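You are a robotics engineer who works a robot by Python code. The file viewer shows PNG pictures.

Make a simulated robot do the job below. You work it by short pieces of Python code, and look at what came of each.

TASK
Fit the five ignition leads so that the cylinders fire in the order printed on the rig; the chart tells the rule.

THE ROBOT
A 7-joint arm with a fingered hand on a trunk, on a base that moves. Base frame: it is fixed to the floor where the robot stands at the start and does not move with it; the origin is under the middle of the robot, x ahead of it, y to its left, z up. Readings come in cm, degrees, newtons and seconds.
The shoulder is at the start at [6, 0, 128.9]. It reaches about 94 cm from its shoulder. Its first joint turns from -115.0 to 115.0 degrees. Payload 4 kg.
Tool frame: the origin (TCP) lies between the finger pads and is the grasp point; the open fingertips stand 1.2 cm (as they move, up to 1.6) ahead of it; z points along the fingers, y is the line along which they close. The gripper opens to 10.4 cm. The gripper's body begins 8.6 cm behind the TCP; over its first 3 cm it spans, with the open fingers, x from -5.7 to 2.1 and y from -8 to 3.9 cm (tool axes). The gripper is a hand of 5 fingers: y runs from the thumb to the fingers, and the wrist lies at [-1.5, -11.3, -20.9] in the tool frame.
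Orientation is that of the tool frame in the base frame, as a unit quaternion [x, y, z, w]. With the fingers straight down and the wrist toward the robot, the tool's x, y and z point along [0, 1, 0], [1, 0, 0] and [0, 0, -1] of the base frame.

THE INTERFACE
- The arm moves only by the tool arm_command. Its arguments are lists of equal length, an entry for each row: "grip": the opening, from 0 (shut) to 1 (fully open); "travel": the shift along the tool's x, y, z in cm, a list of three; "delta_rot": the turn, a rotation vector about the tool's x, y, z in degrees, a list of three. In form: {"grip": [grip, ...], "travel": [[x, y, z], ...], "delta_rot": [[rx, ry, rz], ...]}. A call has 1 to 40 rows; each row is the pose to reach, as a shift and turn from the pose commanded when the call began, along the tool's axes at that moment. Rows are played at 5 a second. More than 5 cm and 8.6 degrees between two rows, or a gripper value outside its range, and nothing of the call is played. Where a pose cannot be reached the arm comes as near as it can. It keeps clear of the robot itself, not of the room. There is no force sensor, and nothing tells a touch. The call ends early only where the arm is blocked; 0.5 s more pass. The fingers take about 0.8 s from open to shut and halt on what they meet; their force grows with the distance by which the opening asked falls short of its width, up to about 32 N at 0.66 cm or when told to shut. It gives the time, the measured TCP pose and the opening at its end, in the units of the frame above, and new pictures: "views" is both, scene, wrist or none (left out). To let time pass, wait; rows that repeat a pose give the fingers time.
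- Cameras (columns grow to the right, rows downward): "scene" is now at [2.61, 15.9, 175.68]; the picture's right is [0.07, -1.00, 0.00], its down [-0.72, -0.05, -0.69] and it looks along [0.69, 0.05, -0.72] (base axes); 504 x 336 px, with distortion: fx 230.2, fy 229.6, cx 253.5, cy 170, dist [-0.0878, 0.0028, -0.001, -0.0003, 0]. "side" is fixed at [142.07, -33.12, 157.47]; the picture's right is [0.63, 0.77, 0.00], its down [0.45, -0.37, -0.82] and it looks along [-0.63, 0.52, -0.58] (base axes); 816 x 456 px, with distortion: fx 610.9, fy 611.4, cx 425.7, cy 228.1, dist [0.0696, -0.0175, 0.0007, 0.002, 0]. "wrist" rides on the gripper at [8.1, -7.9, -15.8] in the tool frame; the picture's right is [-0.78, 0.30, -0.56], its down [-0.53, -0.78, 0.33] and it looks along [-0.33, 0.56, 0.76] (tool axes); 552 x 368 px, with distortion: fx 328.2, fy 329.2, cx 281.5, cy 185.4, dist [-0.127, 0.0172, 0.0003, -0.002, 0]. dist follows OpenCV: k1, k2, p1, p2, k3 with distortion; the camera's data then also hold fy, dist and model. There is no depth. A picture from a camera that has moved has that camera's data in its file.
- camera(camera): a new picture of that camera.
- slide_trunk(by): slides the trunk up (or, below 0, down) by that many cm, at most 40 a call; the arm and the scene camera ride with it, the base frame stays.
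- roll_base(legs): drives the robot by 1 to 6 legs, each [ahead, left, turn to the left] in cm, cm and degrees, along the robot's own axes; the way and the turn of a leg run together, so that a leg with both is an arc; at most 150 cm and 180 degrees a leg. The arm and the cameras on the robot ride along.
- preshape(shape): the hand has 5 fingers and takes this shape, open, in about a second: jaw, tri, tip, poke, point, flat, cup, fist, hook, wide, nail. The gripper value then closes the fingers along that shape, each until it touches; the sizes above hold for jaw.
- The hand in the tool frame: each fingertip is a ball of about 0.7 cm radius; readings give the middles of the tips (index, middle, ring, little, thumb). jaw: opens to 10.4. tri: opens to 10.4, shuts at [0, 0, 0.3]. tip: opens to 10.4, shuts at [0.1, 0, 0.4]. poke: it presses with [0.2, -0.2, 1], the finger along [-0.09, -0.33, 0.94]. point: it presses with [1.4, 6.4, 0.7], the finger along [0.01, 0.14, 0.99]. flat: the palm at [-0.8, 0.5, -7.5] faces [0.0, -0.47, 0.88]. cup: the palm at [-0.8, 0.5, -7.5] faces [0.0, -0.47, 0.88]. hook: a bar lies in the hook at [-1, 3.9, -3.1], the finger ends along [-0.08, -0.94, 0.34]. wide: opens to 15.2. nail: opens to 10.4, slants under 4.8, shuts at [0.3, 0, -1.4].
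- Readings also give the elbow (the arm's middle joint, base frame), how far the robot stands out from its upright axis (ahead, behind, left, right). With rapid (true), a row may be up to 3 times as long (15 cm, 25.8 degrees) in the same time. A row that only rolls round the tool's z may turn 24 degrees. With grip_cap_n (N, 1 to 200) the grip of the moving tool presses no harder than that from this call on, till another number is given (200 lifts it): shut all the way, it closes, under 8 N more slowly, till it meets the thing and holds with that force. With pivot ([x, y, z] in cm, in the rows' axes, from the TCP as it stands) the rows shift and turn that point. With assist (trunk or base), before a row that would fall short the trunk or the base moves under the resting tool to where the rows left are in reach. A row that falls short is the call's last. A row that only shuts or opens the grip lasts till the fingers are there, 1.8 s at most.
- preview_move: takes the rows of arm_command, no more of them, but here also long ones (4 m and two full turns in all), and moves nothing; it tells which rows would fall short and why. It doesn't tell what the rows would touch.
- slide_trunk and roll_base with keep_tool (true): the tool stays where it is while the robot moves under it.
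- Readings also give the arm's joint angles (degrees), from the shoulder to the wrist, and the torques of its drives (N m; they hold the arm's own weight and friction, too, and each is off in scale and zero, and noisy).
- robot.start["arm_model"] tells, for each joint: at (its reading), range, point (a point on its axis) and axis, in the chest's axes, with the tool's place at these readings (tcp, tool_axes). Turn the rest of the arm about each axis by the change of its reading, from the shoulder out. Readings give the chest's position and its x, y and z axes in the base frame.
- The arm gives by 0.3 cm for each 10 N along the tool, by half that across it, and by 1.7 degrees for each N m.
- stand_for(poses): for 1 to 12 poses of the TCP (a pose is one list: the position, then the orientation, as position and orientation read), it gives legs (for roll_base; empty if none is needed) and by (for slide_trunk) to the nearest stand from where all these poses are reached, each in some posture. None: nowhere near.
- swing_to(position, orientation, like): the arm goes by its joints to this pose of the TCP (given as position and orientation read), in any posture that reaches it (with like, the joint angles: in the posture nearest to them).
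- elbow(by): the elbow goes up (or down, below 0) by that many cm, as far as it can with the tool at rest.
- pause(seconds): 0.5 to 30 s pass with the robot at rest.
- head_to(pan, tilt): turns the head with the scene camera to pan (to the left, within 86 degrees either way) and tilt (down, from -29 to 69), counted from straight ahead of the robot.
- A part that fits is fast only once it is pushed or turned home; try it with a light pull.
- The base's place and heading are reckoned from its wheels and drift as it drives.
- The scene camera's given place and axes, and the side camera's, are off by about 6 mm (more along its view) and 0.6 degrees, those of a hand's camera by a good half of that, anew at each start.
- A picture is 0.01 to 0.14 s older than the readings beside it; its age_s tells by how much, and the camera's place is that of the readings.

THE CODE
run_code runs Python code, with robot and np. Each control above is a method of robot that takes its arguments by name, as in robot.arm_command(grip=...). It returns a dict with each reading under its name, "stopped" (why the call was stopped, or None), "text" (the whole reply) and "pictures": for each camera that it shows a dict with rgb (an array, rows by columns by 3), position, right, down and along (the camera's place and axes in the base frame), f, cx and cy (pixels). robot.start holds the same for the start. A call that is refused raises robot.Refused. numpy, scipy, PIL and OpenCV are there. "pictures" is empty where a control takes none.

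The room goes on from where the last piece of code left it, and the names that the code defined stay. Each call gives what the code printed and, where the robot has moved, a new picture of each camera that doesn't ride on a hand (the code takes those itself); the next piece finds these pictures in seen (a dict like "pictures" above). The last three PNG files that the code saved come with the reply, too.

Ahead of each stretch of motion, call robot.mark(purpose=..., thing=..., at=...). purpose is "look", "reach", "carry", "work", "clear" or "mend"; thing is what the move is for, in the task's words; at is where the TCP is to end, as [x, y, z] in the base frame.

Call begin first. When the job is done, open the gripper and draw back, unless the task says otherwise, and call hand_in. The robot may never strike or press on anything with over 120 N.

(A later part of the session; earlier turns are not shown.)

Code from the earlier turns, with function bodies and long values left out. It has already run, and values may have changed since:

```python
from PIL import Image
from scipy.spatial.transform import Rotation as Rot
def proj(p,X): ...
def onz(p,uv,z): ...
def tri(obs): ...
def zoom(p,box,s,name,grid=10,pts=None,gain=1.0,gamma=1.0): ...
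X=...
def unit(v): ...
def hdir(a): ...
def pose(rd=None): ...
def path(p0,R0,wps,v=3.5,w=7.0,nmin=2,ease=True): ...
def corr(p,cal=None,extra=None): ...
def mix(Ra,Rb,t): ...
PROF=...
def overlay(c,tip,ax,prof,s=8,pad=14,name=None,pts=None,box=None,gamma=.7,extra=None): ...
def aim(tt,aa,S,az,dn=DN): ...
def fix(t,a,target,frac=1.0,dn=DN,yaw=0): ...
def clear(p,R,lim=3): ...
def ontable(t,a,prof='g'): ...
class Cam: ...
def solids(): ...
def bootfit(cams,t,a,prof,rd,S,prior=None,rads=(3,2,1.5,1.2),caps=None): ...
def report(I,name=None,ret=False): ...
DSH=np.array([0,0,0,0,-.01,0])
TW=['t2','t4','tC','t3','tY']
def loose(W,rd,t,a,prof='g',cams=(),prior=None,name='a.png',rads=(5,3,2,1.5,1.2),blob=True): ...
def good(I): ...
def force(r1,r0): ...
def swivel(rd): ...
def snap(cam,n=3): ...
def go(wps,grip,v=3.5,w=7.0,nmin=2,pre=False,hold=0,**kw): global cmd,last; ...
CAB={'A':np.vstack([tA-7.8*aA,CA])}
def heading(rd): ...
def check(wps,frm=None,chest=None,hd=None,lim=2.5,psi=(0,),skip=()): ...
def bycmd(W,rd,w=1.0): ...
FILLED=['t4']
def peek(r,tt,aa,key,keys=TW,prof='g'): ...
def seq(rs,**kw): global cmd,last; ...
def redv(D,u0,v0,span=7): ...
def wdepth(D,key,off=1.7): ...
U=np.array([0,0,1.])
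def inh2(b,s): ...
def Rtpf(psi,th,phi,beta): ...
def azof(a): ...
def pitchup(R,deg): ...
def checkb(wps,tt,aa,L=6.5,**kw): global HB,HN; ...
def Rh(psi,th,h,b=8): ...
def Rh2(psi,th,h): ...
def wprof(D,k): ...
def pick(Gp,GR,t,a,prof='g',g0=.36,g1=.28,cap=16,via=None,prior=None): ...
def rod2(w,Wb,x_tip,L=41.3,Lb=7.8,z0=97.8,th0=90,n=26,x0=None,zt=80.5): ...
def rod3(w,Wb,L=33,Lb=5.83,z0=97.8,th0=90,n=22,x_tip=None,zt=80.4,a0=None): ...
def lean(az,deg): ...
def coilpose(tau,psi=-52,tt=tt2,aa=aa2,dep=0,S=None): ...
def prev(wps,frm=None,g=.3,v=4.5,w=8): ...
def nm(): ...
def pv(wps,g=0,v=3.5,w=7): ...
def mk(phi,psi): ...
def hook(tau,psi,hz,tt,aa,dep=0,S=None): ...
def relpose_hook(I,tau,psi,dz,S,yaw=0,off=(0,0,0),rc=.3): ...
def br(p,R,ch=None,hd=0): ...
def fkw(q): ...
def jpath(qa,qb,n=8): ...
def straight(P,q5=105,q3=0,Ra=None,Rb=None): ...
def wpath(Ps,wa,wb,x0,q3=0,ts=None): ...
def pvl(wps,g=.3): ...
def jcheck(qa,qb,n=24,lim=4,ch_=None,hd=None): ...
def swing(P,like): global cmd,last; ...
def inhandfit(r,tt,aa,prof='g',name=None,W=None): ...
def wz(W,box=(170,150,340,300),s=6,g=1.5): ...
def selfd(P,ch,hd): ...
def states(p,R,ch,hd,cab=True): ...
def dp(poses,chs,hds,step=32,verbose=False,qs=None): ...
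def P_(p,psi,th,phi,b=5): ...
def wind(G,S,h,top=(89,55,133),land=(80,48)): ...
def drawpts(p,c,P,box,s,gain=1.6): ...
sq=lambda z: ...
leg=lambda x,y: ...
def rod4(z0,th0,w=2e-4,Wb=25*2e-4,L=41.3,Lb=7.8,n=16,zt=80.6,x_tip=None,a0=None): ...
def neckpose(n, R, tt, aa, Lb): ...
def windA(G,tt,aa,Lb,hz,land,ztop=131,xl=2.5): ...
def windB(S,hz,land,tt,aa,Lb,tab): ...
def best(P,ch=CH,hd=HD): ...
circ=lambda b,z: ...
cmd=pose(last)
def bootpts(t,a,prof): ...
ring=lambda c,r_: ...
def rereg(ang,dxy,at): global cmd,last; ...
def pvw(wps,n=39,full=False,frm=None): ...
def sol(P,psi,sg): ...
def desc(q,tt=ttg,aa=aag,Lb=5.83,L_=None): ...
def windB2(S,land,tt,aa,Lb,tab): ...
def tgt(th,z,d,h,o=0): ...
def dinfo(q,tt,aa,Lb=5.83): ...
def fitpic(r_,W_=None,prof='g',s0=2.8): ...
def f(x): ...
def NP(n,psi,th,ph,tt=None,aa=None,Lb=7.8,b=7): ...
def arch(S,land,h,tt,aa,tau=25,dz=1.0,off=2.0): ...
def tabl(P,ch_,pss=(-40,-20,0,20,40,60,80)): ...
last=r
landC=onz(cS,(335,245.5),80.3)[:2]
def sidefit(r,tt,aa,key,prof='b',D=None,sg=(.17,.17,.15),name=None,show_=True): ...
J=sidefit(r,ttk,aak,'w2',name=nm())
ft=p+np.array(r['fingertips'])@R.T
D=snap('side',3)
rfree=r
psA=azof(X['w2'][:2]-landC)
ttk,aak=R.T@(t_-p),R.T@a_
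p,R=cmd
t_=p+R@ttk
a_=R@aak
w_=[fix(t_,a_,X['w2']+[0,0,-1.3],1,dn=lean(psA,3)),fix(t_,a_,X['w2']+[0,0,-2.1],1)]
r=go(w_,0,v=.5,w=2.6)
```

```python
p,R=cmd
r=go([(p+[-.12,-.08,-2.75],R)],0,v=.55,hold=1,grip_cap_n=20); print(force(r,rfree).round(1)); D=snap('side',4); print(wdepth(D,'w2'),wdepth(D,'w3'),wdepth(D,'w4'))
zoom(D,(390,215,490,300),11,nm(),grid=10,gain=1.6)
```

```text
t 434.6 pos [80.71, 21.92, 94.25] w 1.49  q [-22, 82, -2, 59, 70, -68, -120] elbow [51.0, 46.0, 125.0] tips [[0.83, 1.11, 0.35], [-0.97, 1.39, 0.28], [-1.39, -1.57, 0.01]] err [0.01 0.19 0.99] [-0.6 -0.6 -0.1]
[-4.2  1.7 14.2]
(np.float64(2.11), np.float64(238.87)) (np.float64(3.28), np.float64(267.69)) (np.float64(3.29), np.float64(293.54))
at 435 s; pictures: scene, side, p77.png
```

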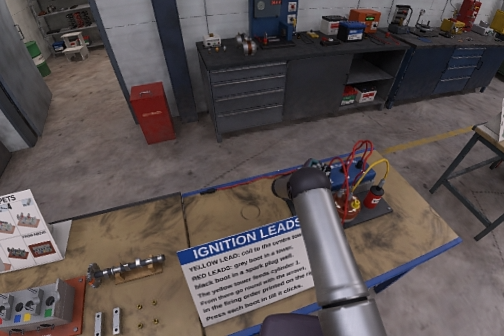

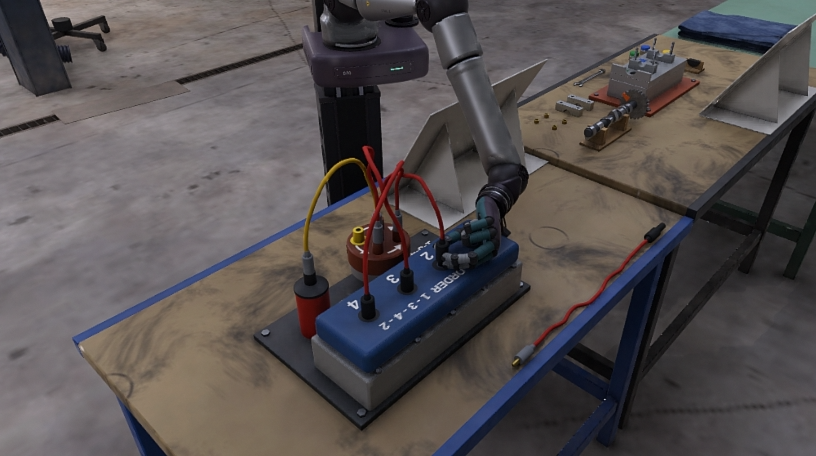

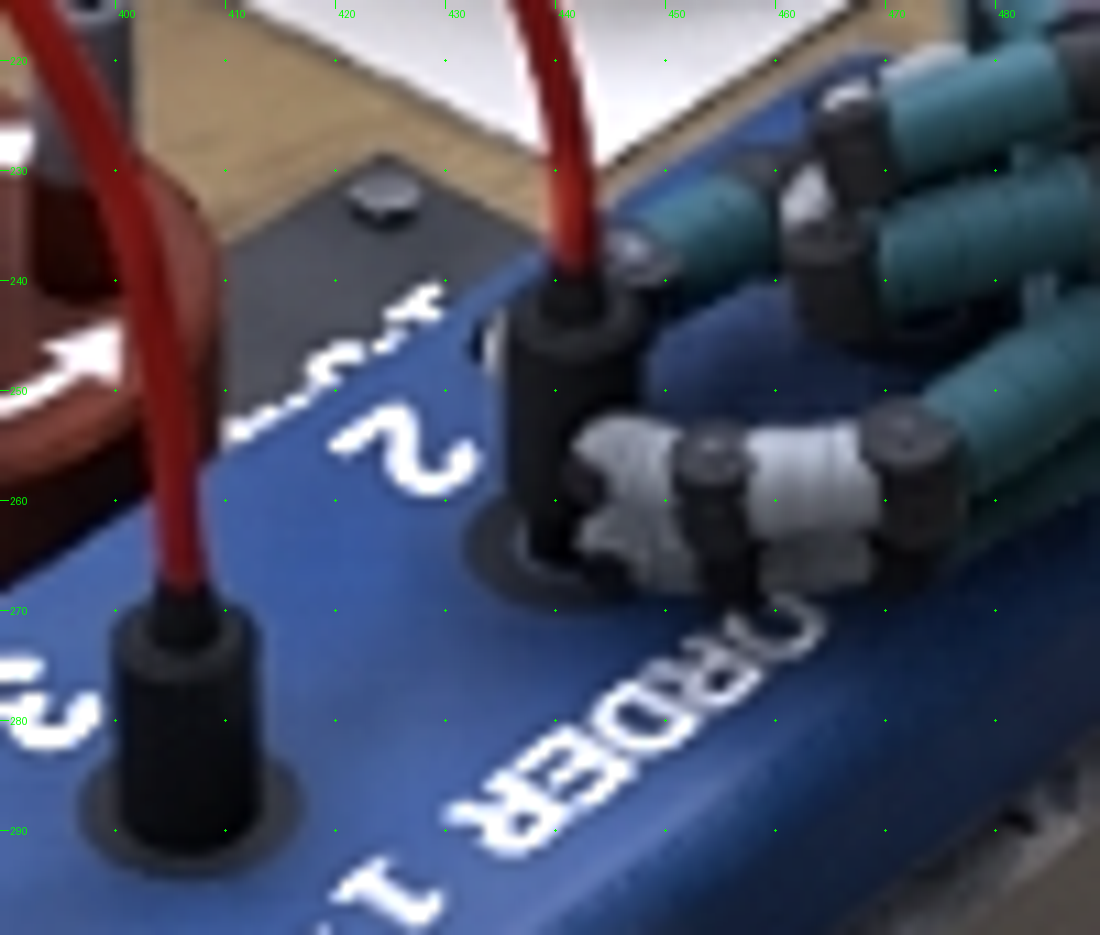

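```python
p,R=cmd; p1=p+[-.05,.1,1.05]; pn=np.array([80.66,22.0,96.75])
r=seq([((p+p1)/2,R,0),(p1,R,0),(p1,R,.3),((p1+pn)/2,R,.3),(pn,R,.3),(pn,R,.3),(pn,R,0)],grip_cap_n=20); r6=r
print(force(r,rfree).round(1)); D=snap('side',4); print(wdepth(D,'w2')); zoom(D,(410,215,490,280),12,nm(),grid=10,gain=1.6)
```

```text
t 438.3 pos [80.66, 22.1, 96.61] w 1.07  q [-22, 77, -1, 63, 71, -68, -121] elbow [51.0, 46.0, 128.0] tips [[0.93, 1.41, 0.46], [-1.0, 0.87, 0.31], [0.03, -1.48, 0.31]] err [ 0.    0.1  -0.14] [-0.1 -0.1  0. ]
[ 0.3 -1.1  1.4]
(np.float64(1.99), np.float64(238.28))
at 438 s; pictures: scene, side, p78.png
```

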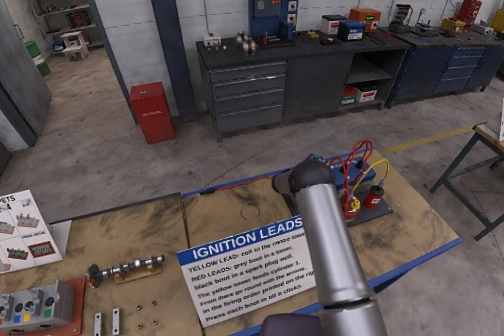

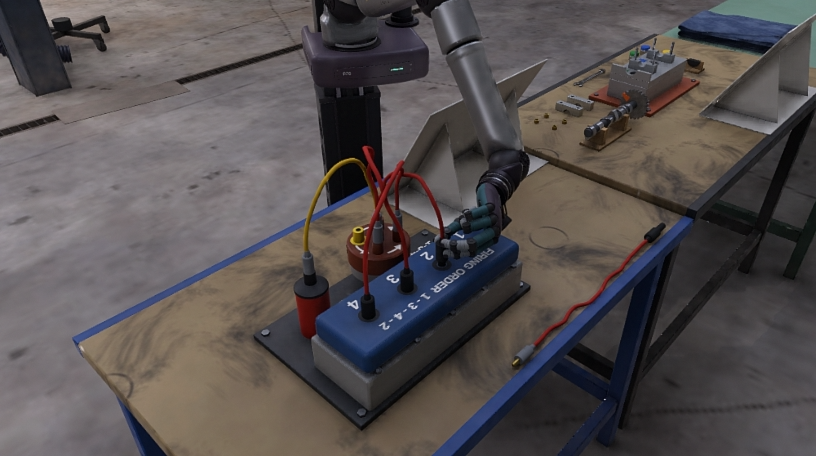

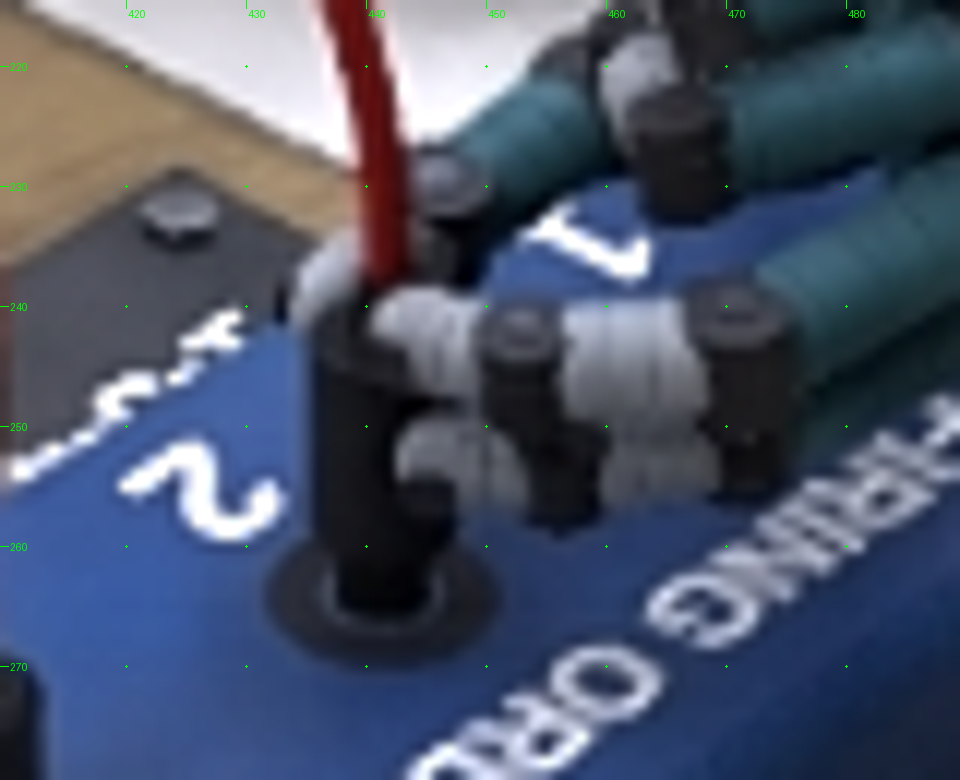

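```python
p,R=cmd
r=go([(p+[0,-.2,-2.75],R)],0,v=.5,hold=1); print(force(r,rfree).round(1)); D=snap('side',4); print(wdepth(D,'w2'))
zoom(D,(390,215,490,300),11,nm(),grid=10,gain=1.6)
```

```text
t 440.3 pos [80.82, 22.1, 95.35] w 1.0  q [-22, 80, -2, 60, 70, -68, -120] elbow [51.0, 46.0, 126.0] tips [[0.85, 1.31, 0.46], [-1.0, 0.87, 0.31], [-0.07, -1.6, 0.33]] err [0.16 0.3  1.35] [-0.9 -0.8 -0.1]
[-2.2  0.8 19. ]
(np.float64(3.32), np.float64(244.66))
at 440 s; pictures: scene, side, p79.png
```

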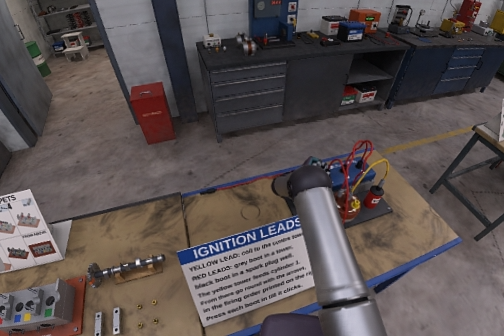

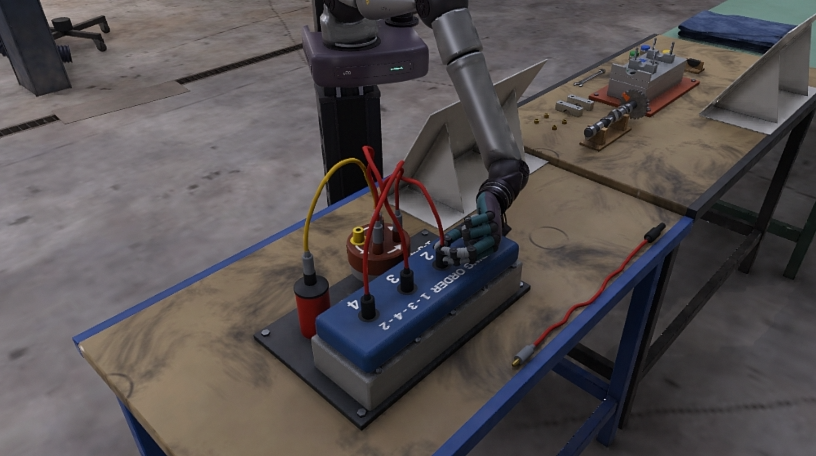

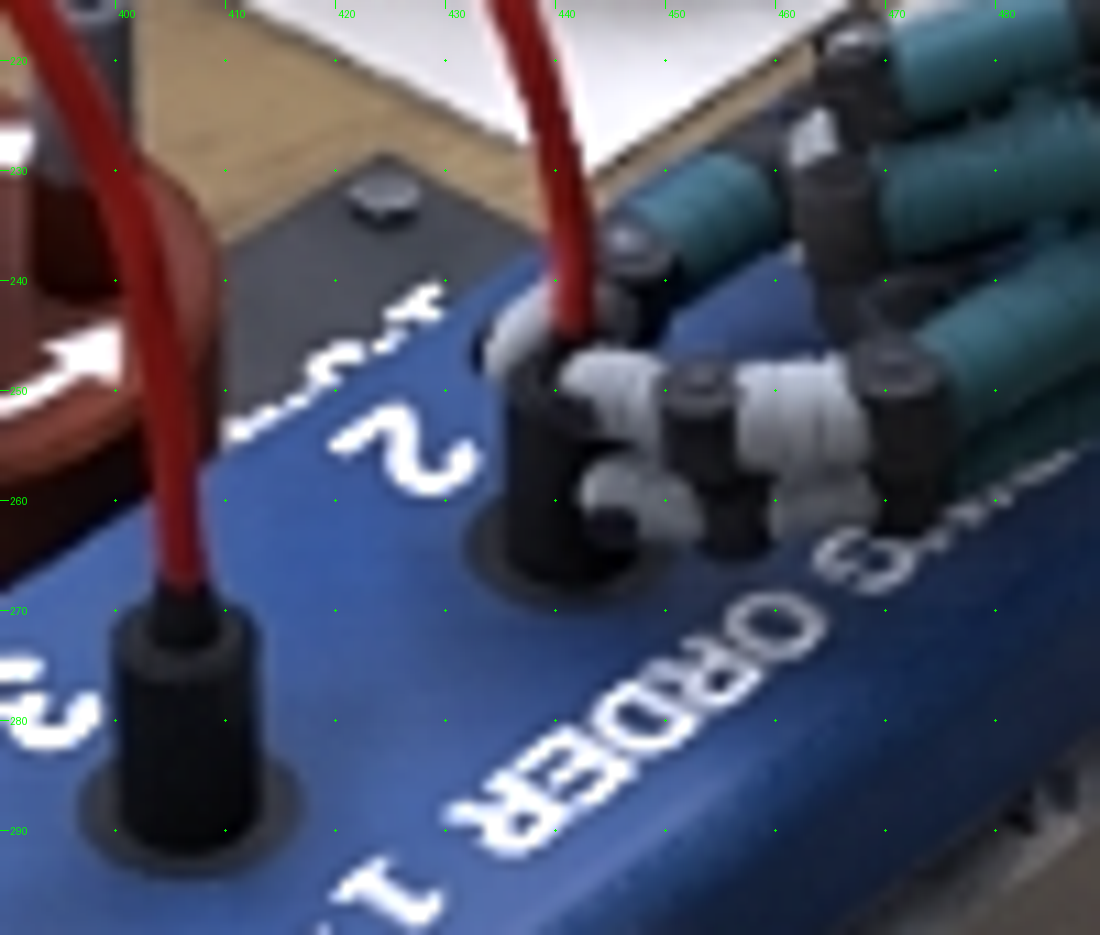

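```python
robot.mark(purpose='work',thing="red lead's black boot: light pull to check",at=[80.7,22.0,95.6])
p,R=cmd
r=go([(p+[0,.2,2.0],R)],0,v=.6,hold=1,grip_cap_n=12); print(force(r,rfree).round(1)); D=snap('side',4); print(wdepth(D,'w2'))
Sx=snap('scene',3); zoom(Sx,(280,130,420,280),7,nm(),grid=10,gain=1.3)
```

```text
t 441.8 pos [80.65, 21.98, 95.66] w 0.91  q [-22, 78, -1, 63, 71, -68, -120] elbow [51.0, 46.0, 127.0] tips [[0.97, 1.4, 0.51], [-0.74, 0.98, 0.39], [0.26, -1.54, 0.28]] err [-0.01 -0.02 -0.34] [ 0.3  0.1 -0.1]
[-0.1 -0.3 -7.1]
(np.float64(3.22), np.float64(244.17))
at 442 s; pictures: scene, side, p80.png
```

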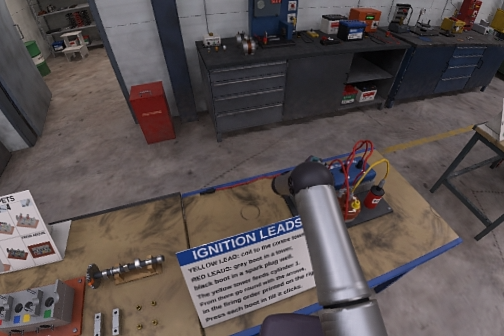

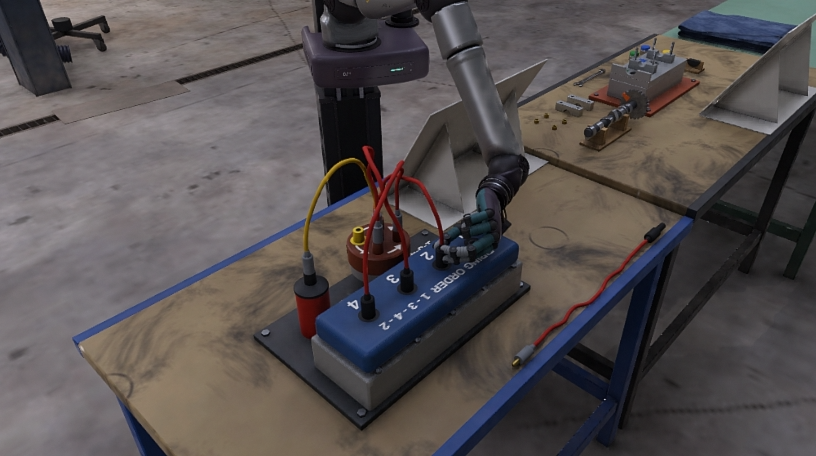

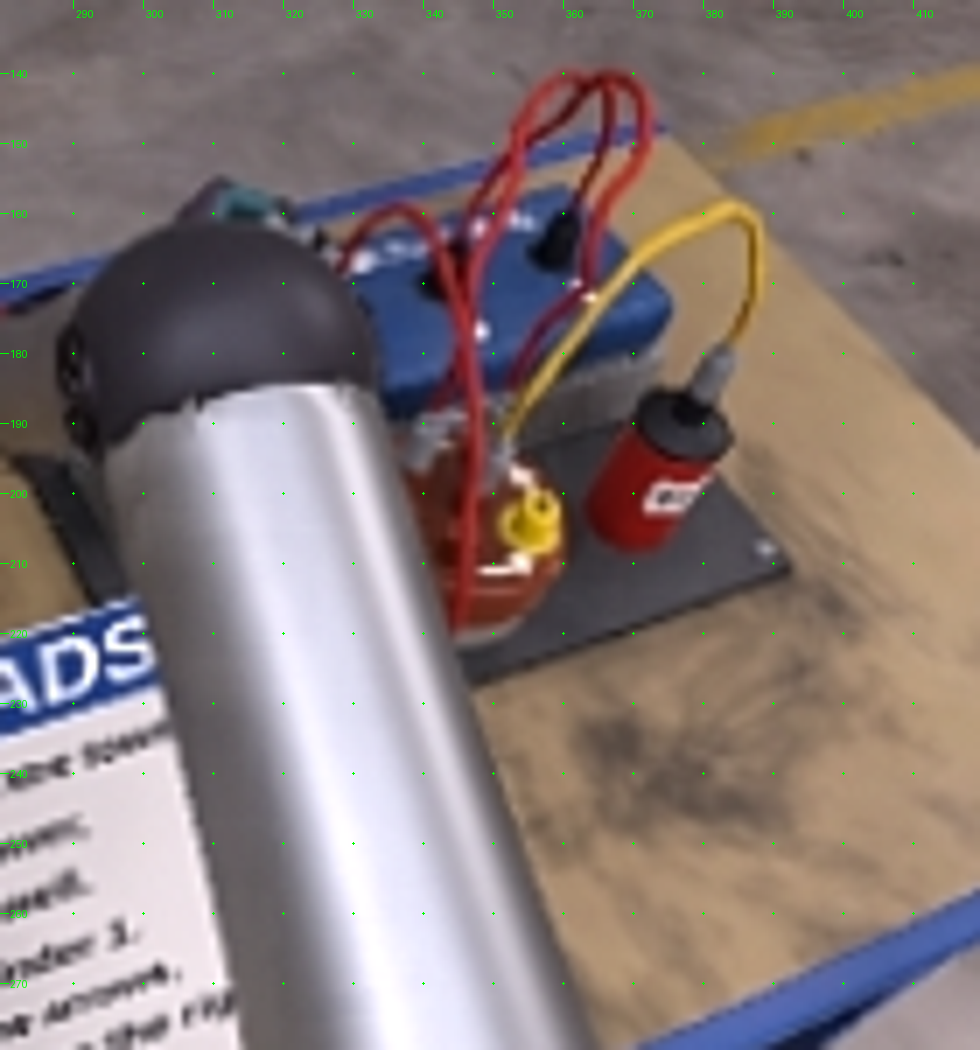

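```python
FILLED.append('w2')
P,M,N,a=rod4(96.9,90,x_tip=27,Wb=15*2e-4,Lb=5.83,zt=80.4); e=unit(landC-X['w2'][:2]); CAB['C']=np.c_[X['w2'][:2]+P[:,:1]*e,P[:,1]]; print(CAB['C'].round(1).tolist())
def Rhp(h,pit,roll=0):
    zz=hdir(h)*np.cos(np.radians(pit))-U*np.sin(np.radians(pit)); yy=np.cross(U,hdir(h)); return Rot.from_rotvec(zz*np.radians(roll)).as_matrix()@np.c_[np.cross(yy,zz),yy,zz]
p,R=cmd; h=unit(np.r_[R[:2,2],0]); p1=p-.4*U
wps=[(p1-2.5*h+.4*U,R),(p1-4.5*h+5*U,pitchup(R,8)),(np.array([78,29,112.]),Rhp(-88,25)),(np.array([64,27,118.]),Rhp(-46,28)),(np.array([50.5,24,111.]),Rhp(-8,28)),(np.array([47,24,92.]),Rhp(5,27))]
print(np.degrees(np.arcsin(-wps[1][1][2,2])))
check(wps,frm=(p1,R),lim=5,psi=(0,)); print(pv(wps,.3,v=3.5))
pp,RR=path(p1,R,wps,5,9); b,tr=dp([(p1,R)]+list(zip(pp,RR)),np.array(last['chest position']),heading(last),verbose=3,qs=np.array(last['joint angles']))
```

```text
[[80.7, 21.5, 96.9], [80.3, 21.5, 99.5], [79.1, 21.7, 101.8], [77.4, 22.0, 103.6], [75.1, 22.3, 104.8], [72.6, 22.7, 105.4], [70.1, 23.1, 105.3], [67.6, 23.5, 104.6], [65.3, 23.9, 103.5], [63.3, 24.2, 101.9], [61.5, 24.5, 100.1], [60.0, 24.8, 98.0], [58.7, 25.0, 95.8], [57.6, 25.1, 93.4], [56.8, 25.3, 91.0], [56.0, 25.4, 88.5], [55.4, 25.5, 86.0], [54.0, 25.7, 80.4]]
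15.288355771321461
25 rows, margin 24 {'block': (1.7, 'itip', 0), 'chart': (3.1, 'arm', 0), 'w2': (0.3, 'mtip', 0), 'cabC': (0.9, 'mtip', 0)}
(25, 'every row is in reach')
0 [81. 22. 96.] [ -11   80   19   62   54  -77 -126] psi -20 m 38 c 4.2
3 [ 81.  27. 102.] [ -19   67   11   69   71  -68 -125] psi -10 m 47 c 6.9
6 [ 77.  29. 113.] [ -23   39    0   94   73  -44 -122] psi 0 m 50 c 9.0
9 [ 70.  28. 117.] [-11  19   0 116  22 -26 -90] psi 0 m 36 c 17.1
12 [ 62.  27. 118.] [ 12   9   0 127 -62 -37 -31] psi 0 m 25 c 19.8
15 [ 53.  24. 114.] [ 36  18   0 125 -98 -68 -32] psi 0 m 27 c 13.8
18 [ 49.  24. 106.] [  44   34    0  118 -113  -78  -45] psi 0 m 34 c 12.9
21 [47. 24. 94.] [  46   57    0  109 -119  -75  -59] psi 0 m 40 c 13.9
22 [47. 24. 92.] [  46   60    0  106 -119  -75  -61] psi 0 m 40 c 14.1
at 442 s; pictures: scene, side
```

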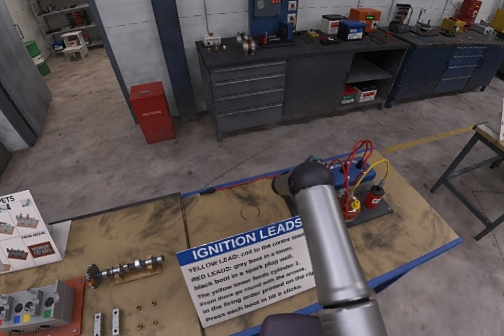

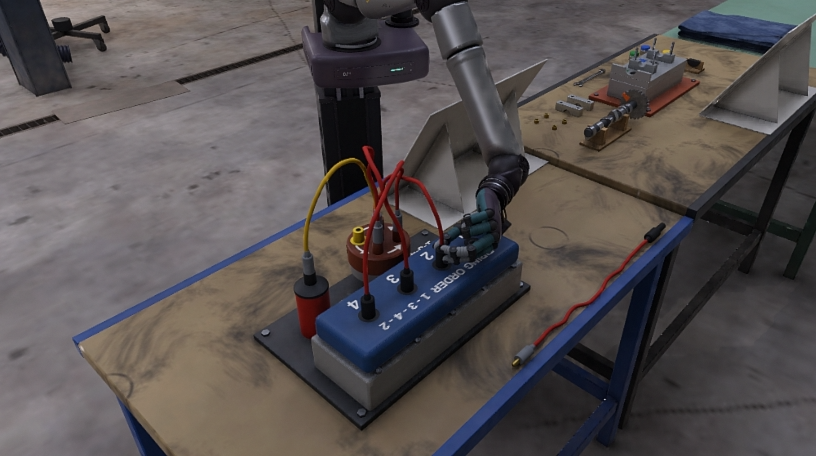

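```python
robot.mark(purpose='clear',thing="red lead's black boot",at=[78,29,112])
pp,RR=path(p1,R,wps,v=3.3,w=7); k=int(np.argmax(pp[:,2]>111))
rs=[(p1,R,0),(p1,R,.3)]+[(a,b,g) for a,b,g in zip(pp,RR,np.interp(np.arange(len(pp)),[0,4,14],[.3,.3,.38]))]; print(len(rs))
robot.mark(purpose='reach',thing="red lead's grey boot (free end)",at=[54,25.5,83.6])
r=seq(rs,views='wrist'); print('psi',swivel(r))
W=snap('wrist',2); Sx=snap('scene',3); D=snap('side',3); print(wdepth(D,'w2'))
Image.fromarray(W['rgb']).resize((1104,736),Image.LANCZOS).save(nm()); zoom(Sx,(300,150,400,270),8,nm(),grid=10,gain=1.3)
```

```text
28
t 449.4 pos [46.95, 23.78, 92.11] w 4.0  q [60, 62, 17, 106, -132, -65, -52] elbow [20.0, 17.0, 136.0] tips [[0.96, 2.71, 0.42], [-0.94, 2.64, 0.4], [-0.1, -2.71, 0.2]] err [-0.05 -0.22  0.11] [ 0.1  0.2 -0.2]
psi -15
(np.float64(3.3), np.float64(244.53))
at 449 s; pictures: scene, side, p81.png, p82.png
```

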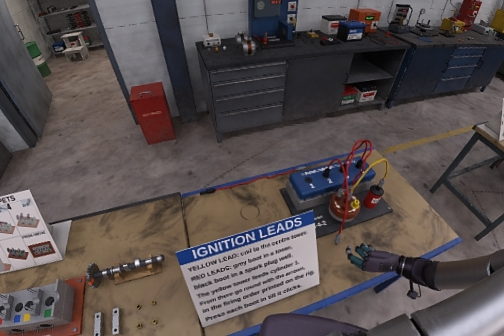

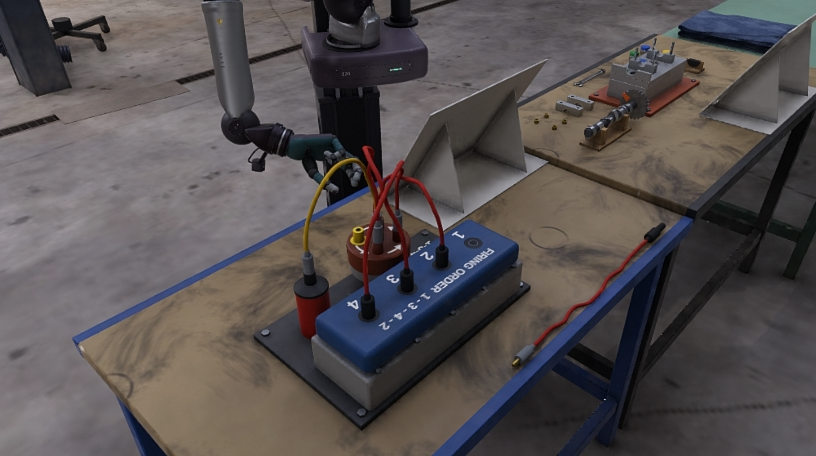

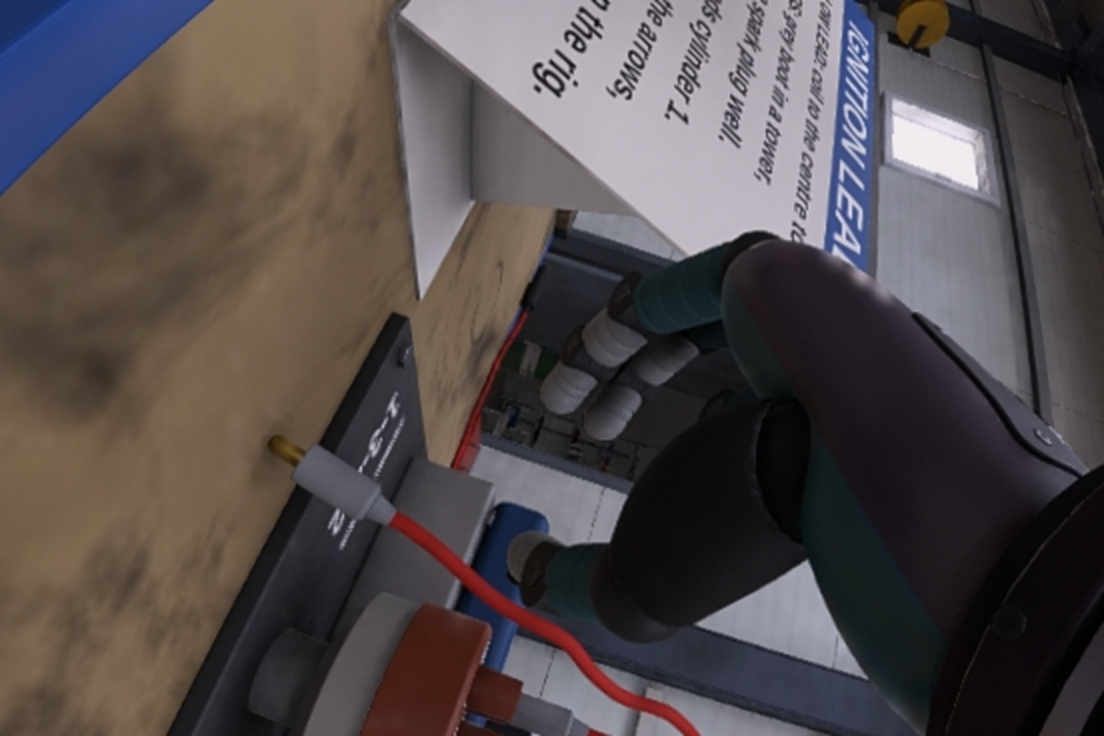

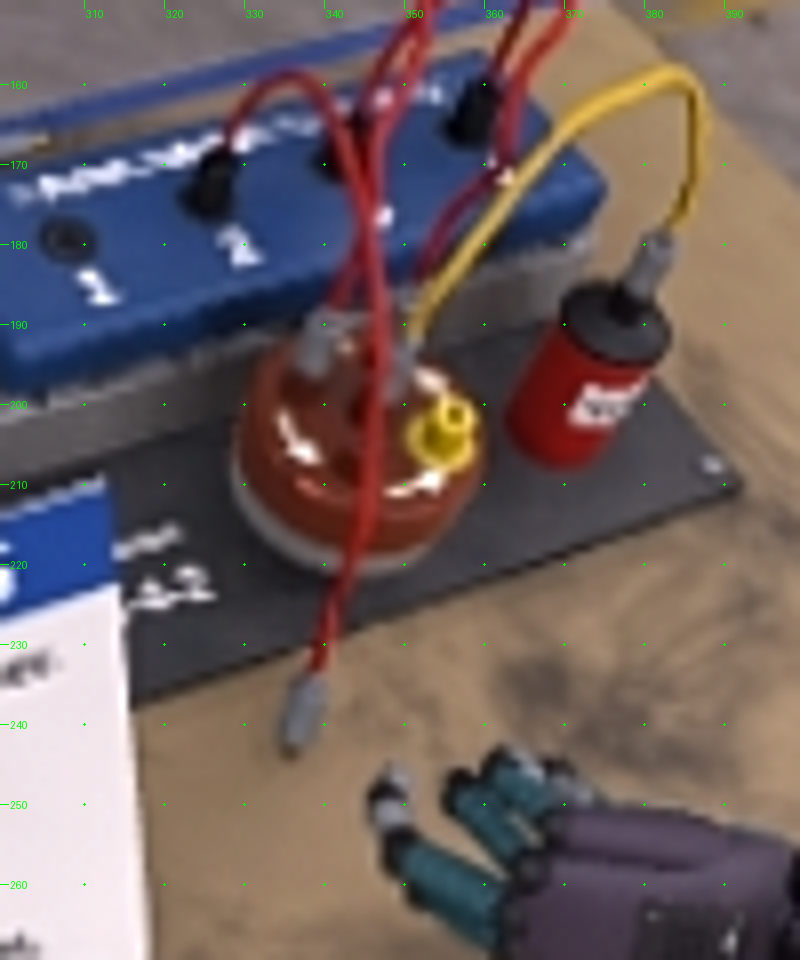

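```python
Wb=bycmd(W,r,.5); cW=corr(Wb); cS=corr(Sx); dS=proj(cS,X['tY'])-np.array([356.3,201.4]); print('scene offset',dS.round(1),(proj(cS,X['w1'])-[308,179.3]).round(1))
t0=onz(cW,(135,219.5),80.3); n0,e=tri([(cW,np.array([196,259.])),(cS,np.array([338.5,233.6])+dS)]); t1,e2=tri([(cW,np.array([135,219.5])),(cS,np.array([335.5,244.5])+dS)]); print(t0.round(2),t1.round(2),n0.round(2),np.linalg.norm(n0-t0),e,e2)
tG,aG=loose(Wb,r,t0,unit(t0-n0),'g',prior=lambda t,a:ontable(t,a,'g'),name=nm(),rads=(4,3,2,1.5,1.2)); print('lean',np.degrees(np.arccos(-aG[2])).round(1),azof(aG).round(1),proj(cS,tG)-dS,proj(cS,tG-5.83*aG)-dS)
```

```text
scene offset [ 0.9 -0.2] [0.7 0.1]
[54.09 25.05 80.3 ] [54.23 25.01 80.32] [56.09 24.52 85.9 ] 5.973754265954488 [array([0.1, 0.4]), array([-0.1,  0.1])] [array([0.3, 1.4]), array([-0.2,  0.3])]
boot [54.14 25.06 80.32] [-0.269  0.108 -0.957] [(103, 0.98)] table 0.06 | in tool [ 7.17  0.64 11.86] [0.97  0.128 0.206] at x=0 [ 0.   -0.31 10.33] s 7.39
lean 16.9 158.2 [335.32762227 244.98598915] [339.04605848 234.49435851]
at 449 s; pictures: p83.png
```

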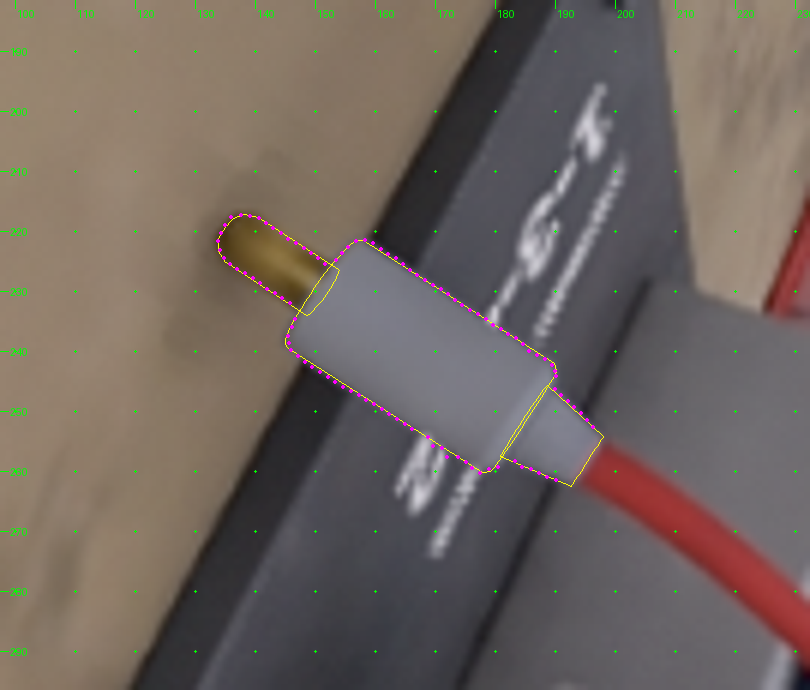

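```python
aG=unit(np.array([-.29,.10,-.95])); tG=np.array([54.16,25.05,80.32]); ttg,aag=inh2(8,3.4); GG=aim(ttg,aag,tG,-12,dn=aG); print(GG[0].round(2),clear(*GG,3),np.degrees(np.arcsin(-GG[1][2,2])))
pre=(GG[0]-2.6*GG[1][:,2]+[0,0,.1],GG[1]); check([pre,GG],lim=3,psi=(-15,)); print(pv([pre,GG,aim(ttg,aag,X['t2']+U*2,-8),aim(ttg,aag,X['t2']-U*2.5,-8)]))
W_a=Wb
r=go([((cmd[0]+pre[0])/2+[-1,0,-.5],mix(cmd[1],GG[1],.6)),pre],[.38,.34],v=2.2,views='wrist'); W=bycmd(r['pictures']['wrist'],r,.5)
t1,a1=loose(W,r,tG,aG,'g',prior=lambda t,a:ontable(t,a,'g'),name=nm(),rads=(4,3,2,1.5,1.2))
cs=[Cam(corr(W)),Cam(corr(W_a))]; tc,ac,q=bootfit(cs,t1,a1,'g',r,{},lambda t,a:ontable(t,a,'g'),rads=(3,2,1.5,1.2,1.2)); print(tc.round(2),ac.round(3),q)
```

```text
[54.91 24.76 83.67] {'table': (1.2, 'cam')} 25.734998115236912
6 rows, margin 44 {'table': (1.2, 'cam', 5), 'cabC': (-0.2, 'mtip', 4)}
(12, 'every row is in reach')
t 451.2 pos [52.61, 25.28, 85.0] w 3.76  q [63, 78, 25, 107, -112, -47, -66] elbow [18.0, 13.0, 127.0] tips [[0.88, 2.44, 0.39], [-0.84, 2.47, 0.42], [-0.02, -2.59, 0.22]] err [0.   0.08 0.1 ] [ 0.1  0.2 -0.1]
boot [53.73 24.86 80.24] [-0.403  0.072 -0.912] [(87, 0.93)] table -0.04 | in tool [ 3.75 -0.37  3.14] [ 0.998 -0.05   0.031] at x=0 [ 0.   -0.18  3.03] s 3.75
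[53.28 24.8  80.34] [-0.434  0.07  -0.898] [(91, 0.79), (40, 0.82)]
at 451 s; pictures: scene, side, p84.png
```

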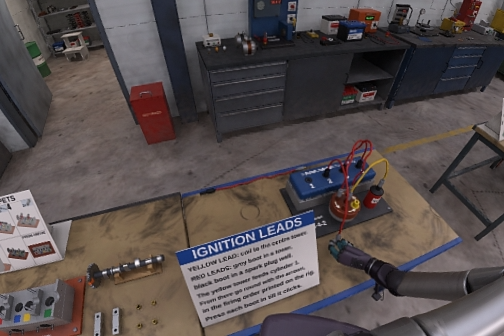

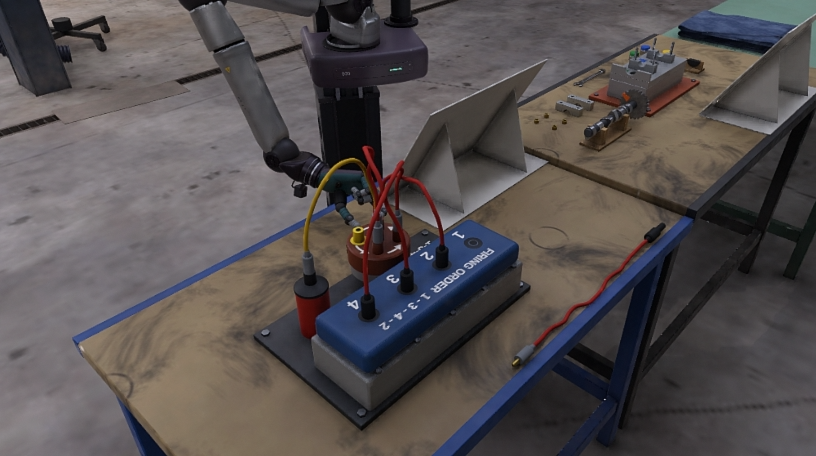

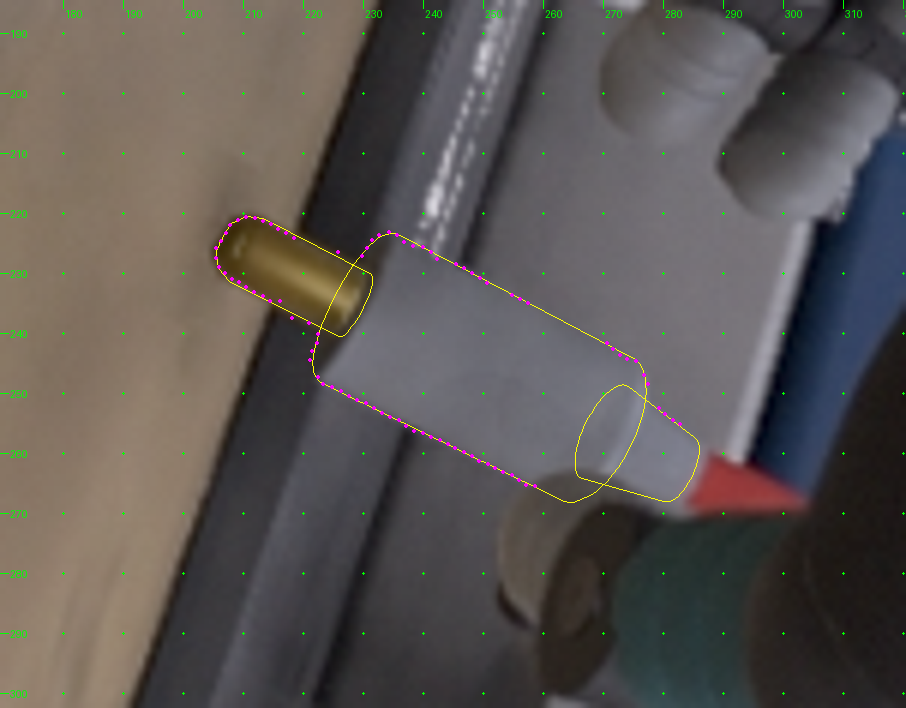

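```python
aG=unit(np.array([-.35,.085,-.93])); gp=np.array([55.13,24.66,83.42]); ttg,aag=inh2(7,3.4); tG=gp+3.4*aG; GG=aim(ttg,aag,tG,-12,dn=aG); GG=(GG[0]+GG[1][:,2]*.08+[0,-.04,-.05],GG[1]); print(GG[0].round(2),clear(*GG,3))
r,W,(t,a)=pick(GG[0],GG[1],tG,aG,'g',g0=.34,g1=.27,cap=14,via=GG[0]-1.2*GG[1][:,2],prior=lambda t,a:ontable(t,a,'g'))
tt0,aa0,im=fitpic(r,prof='g',s0=3.4); im.save(nm()); print(r['fingertips'])
```

```text
[54.97 24.65 83.46] {'table': (1.6, 'itip')}
t 453.5 pos [54.89, 24.66, 83.49] w 1.23  q [59, 79, 26, 104, -110, -44, -64] elbow [21.0, 13.0, 126.0] tips [[0.75, 1.22, 0.38], [-0.9, 1.12, 0.36], [0.07, -1.44, 0.25]] err [-0.08  0.01  0.03] [ 0.1  0.3 -0. ]
boot [54.2  25.02 80.12] [-0.092  0.164 -0.982] [(83, 0.87)] table -0.12 | in tool [3.32 0.17 0.95] [0.924 0.131 0.359] at x=0 [ 0.   -0.3  -0.34] s 3.6
453.5 [3.35 0.16 0.93] pitch 16.2 yaw 4.8 at0 [ 0.   -0.13 -0.05] [(86, 0.86)] px [229.6 213.7] [301.4 252.4]
[[0.75, 1.22, 0.38], [-0.9, 1.12, 0.36], [-2.61, -0.67, -6.09], [-3.62, -0.79, -6.65], [0.07, -1.44, 0.25]]
at 454 s; pictures: scene, side, a.png, p85.png
```

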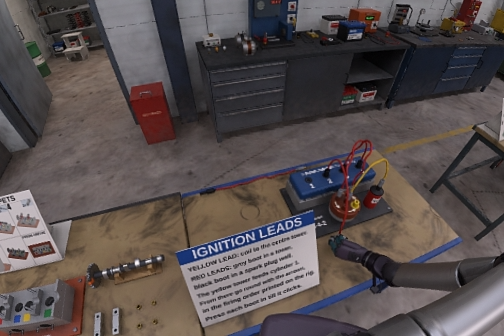

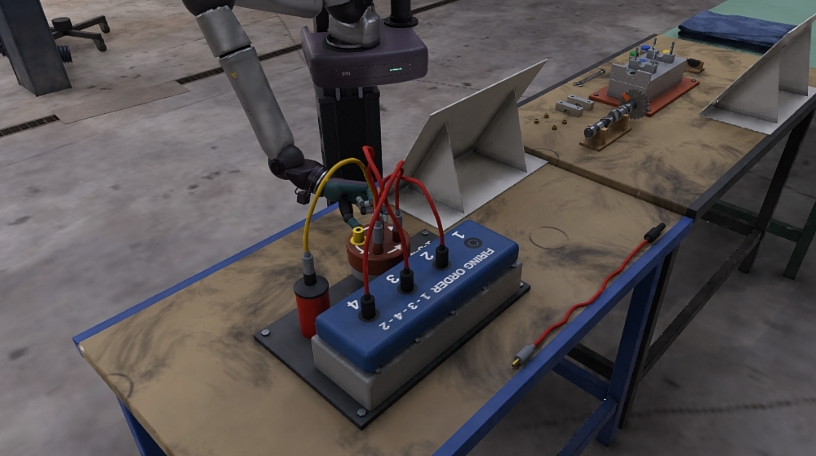

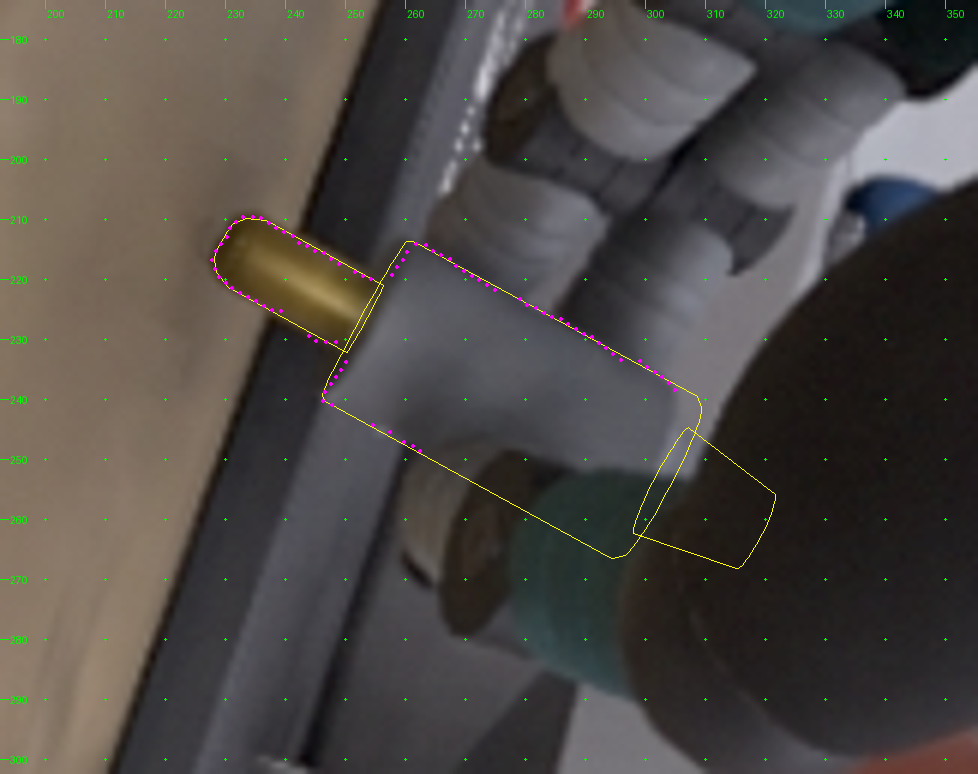

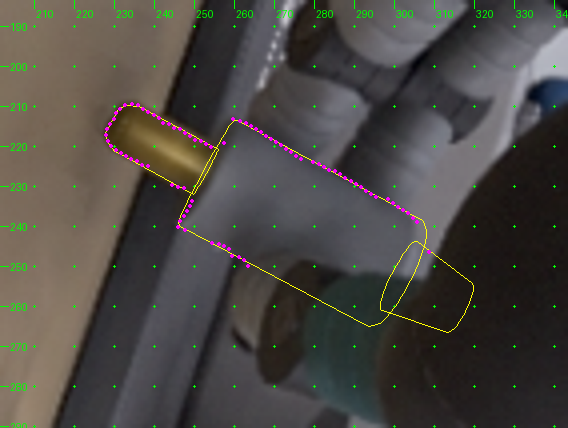

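```python
CAB.pop('C',None)
ttg,aag=np.array([3.35,.08,.85]),unit(np.array([.98,.05,.19]))
robot.mark(purpose='carry',thing="red lead's grey boot to tower 2",at=[63.4,20.6,95.6])
Pe=aim(ttg,aag,X['t2']+[-.1,0,1.4],-10); p,R=cmd
w_=[(p+[.3,-.1,3],mix(R,Pe[1],.15)),(np.array([57.6,23.2,95.5]),mix(R,Pe[1],.75)),(Pe[0]+[-2,.9,.9],Pe[1]),Pe]
checkb(w_,ttg,aag,L=4.5,lim=2.5,psi=(-20,)); n,t_=pv(w_,0,v=2,w=5); print(n,t_)
r=go(w_,0,v=2,w=5,views='wrist'); print('psi',swivel(r)); I=peek(r,ttg,aag,'t2',TW,'g'); print(good(I),TW); report(I,nm())
```

```text
8 rows, margin 43 {'table': (0.9, 'stem0', 0), 't2': (1.4, 'stem0', 7), 'tC': (1.4, 'ttip', 7), 'cabY': (2.0, 'ttip', 7)}
13 every row is in reach
t 456.6 pos [63.24, 20.6, 98.26] w 1.23  q [58, 68, 36, 100, -111, -51, -61] elbow [21.0, 15.0, 133.0] tips [[0.75, 1.22, 0.38], [-0.9, 1.12, 0.36], [0.07, -1.44, 0.25]] err [-0.05  0.01 -0.08] [ 0.2  0.2 -0.2]
psi -36
True ['t2', 't4', 'tC', 't3', 'tY']
t 456.6 tip [ 0.23 -0.22  1.3 ] ax [ 0.029  0.003 -1.   ] | wrist only [-0.02 -0.28  1.29] [-0.02 -0.01 -1.  ] q [(92, 0.92), (28, 0.79)] 
   in tool [3.27 0.11 1.14] pitch 12.8 yaw 3.0 s 3.39 off [-0.02  0.06  0.08] cam (array([-0.11,  0.07, -0.03,  0.25,  0.16, -0.17]), 128, np.float64(0.39)) dt 0.4
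at 457 s; pictures: scene, side, p86.png
```

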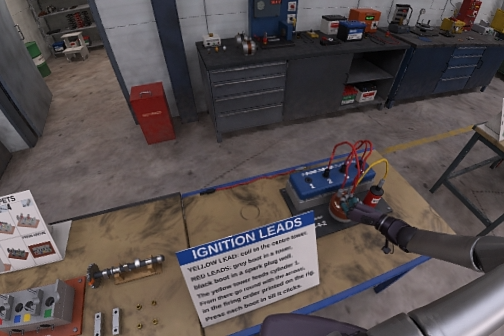

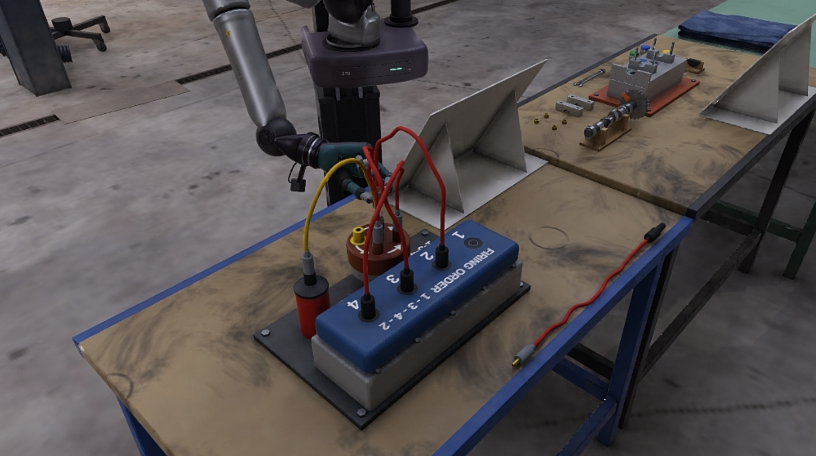

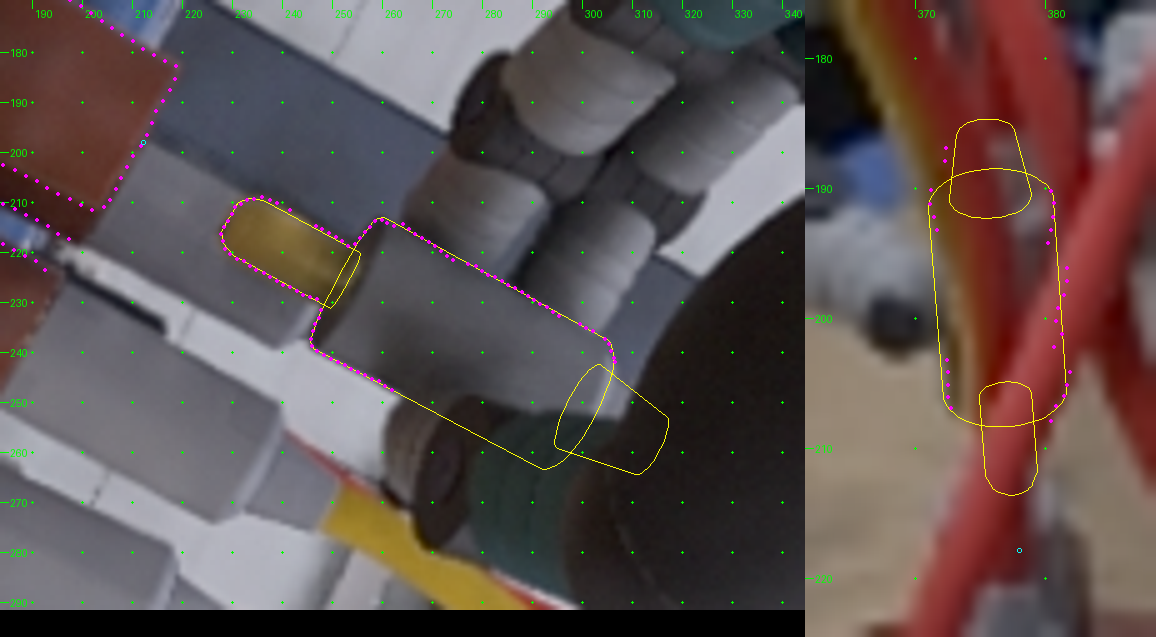

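```python
def wonly(I,k=.25):
    J=dict(I); J['t']=I['t1']*(1-k)+I['t']*k; J['a']=unit(I['a1']*(1-k)+I['a']*k); return J
J=wonly(I); rfree=r
r=go([fix(J['t'],J['a'],X['t2']+[0,0,.35],.8)],0,v=.7,w=4,views='wrist'); I2=peek(r,I['tt'],I['aa'],'t2',TW,'g'); print(good(I2)); report(I2,nm())
p,R=pose(r); ft=p+np.array(r['fingertips'])@R.T; D=snap('side',3)
drawpts(D,corr(D,None,DSH),[(ft,'yellow'),(ring(X['t2'],.95),'cyan')],(345,180,405,235),16,1.5).save(nm())
```

```text
t 457.5 pos [63.26, 20.75, 97.24] w 1.23  q [58, 70, 35, 100, -110, -51, -63] elbow [21.0, 15.0, 132.0] tips [[0.75, 1.22, 0.38], [-0.9, 1.12, 0.36], [0.07, -1.44, 0.25]] err [ 0.02 -0.1  -0.15] [ 0.1  0.4 -0.2]
True
t 457.5 tip [-0.73  0.19  0.39] ax [-0.098 -0.03  -0.995] | wrist only [-0.54  0.24  0.4 ] [-0.07 -0.02 -1.  ] q [(93, 0.97), (14, 0.86)] 
   in tool [ 3.27 -0.04  0.28] pitch 5.9 yaw -0.1 s 3.25 off [ 0.04  0.1  -0.37] cam (array([-0.1 , -0.06, -0.05, -0.03,  0.12, -0.19]), 60, np.float64(0.56)) dt 0.32
at 457 s; pictures: scene, side, p87.png, p88.png
```

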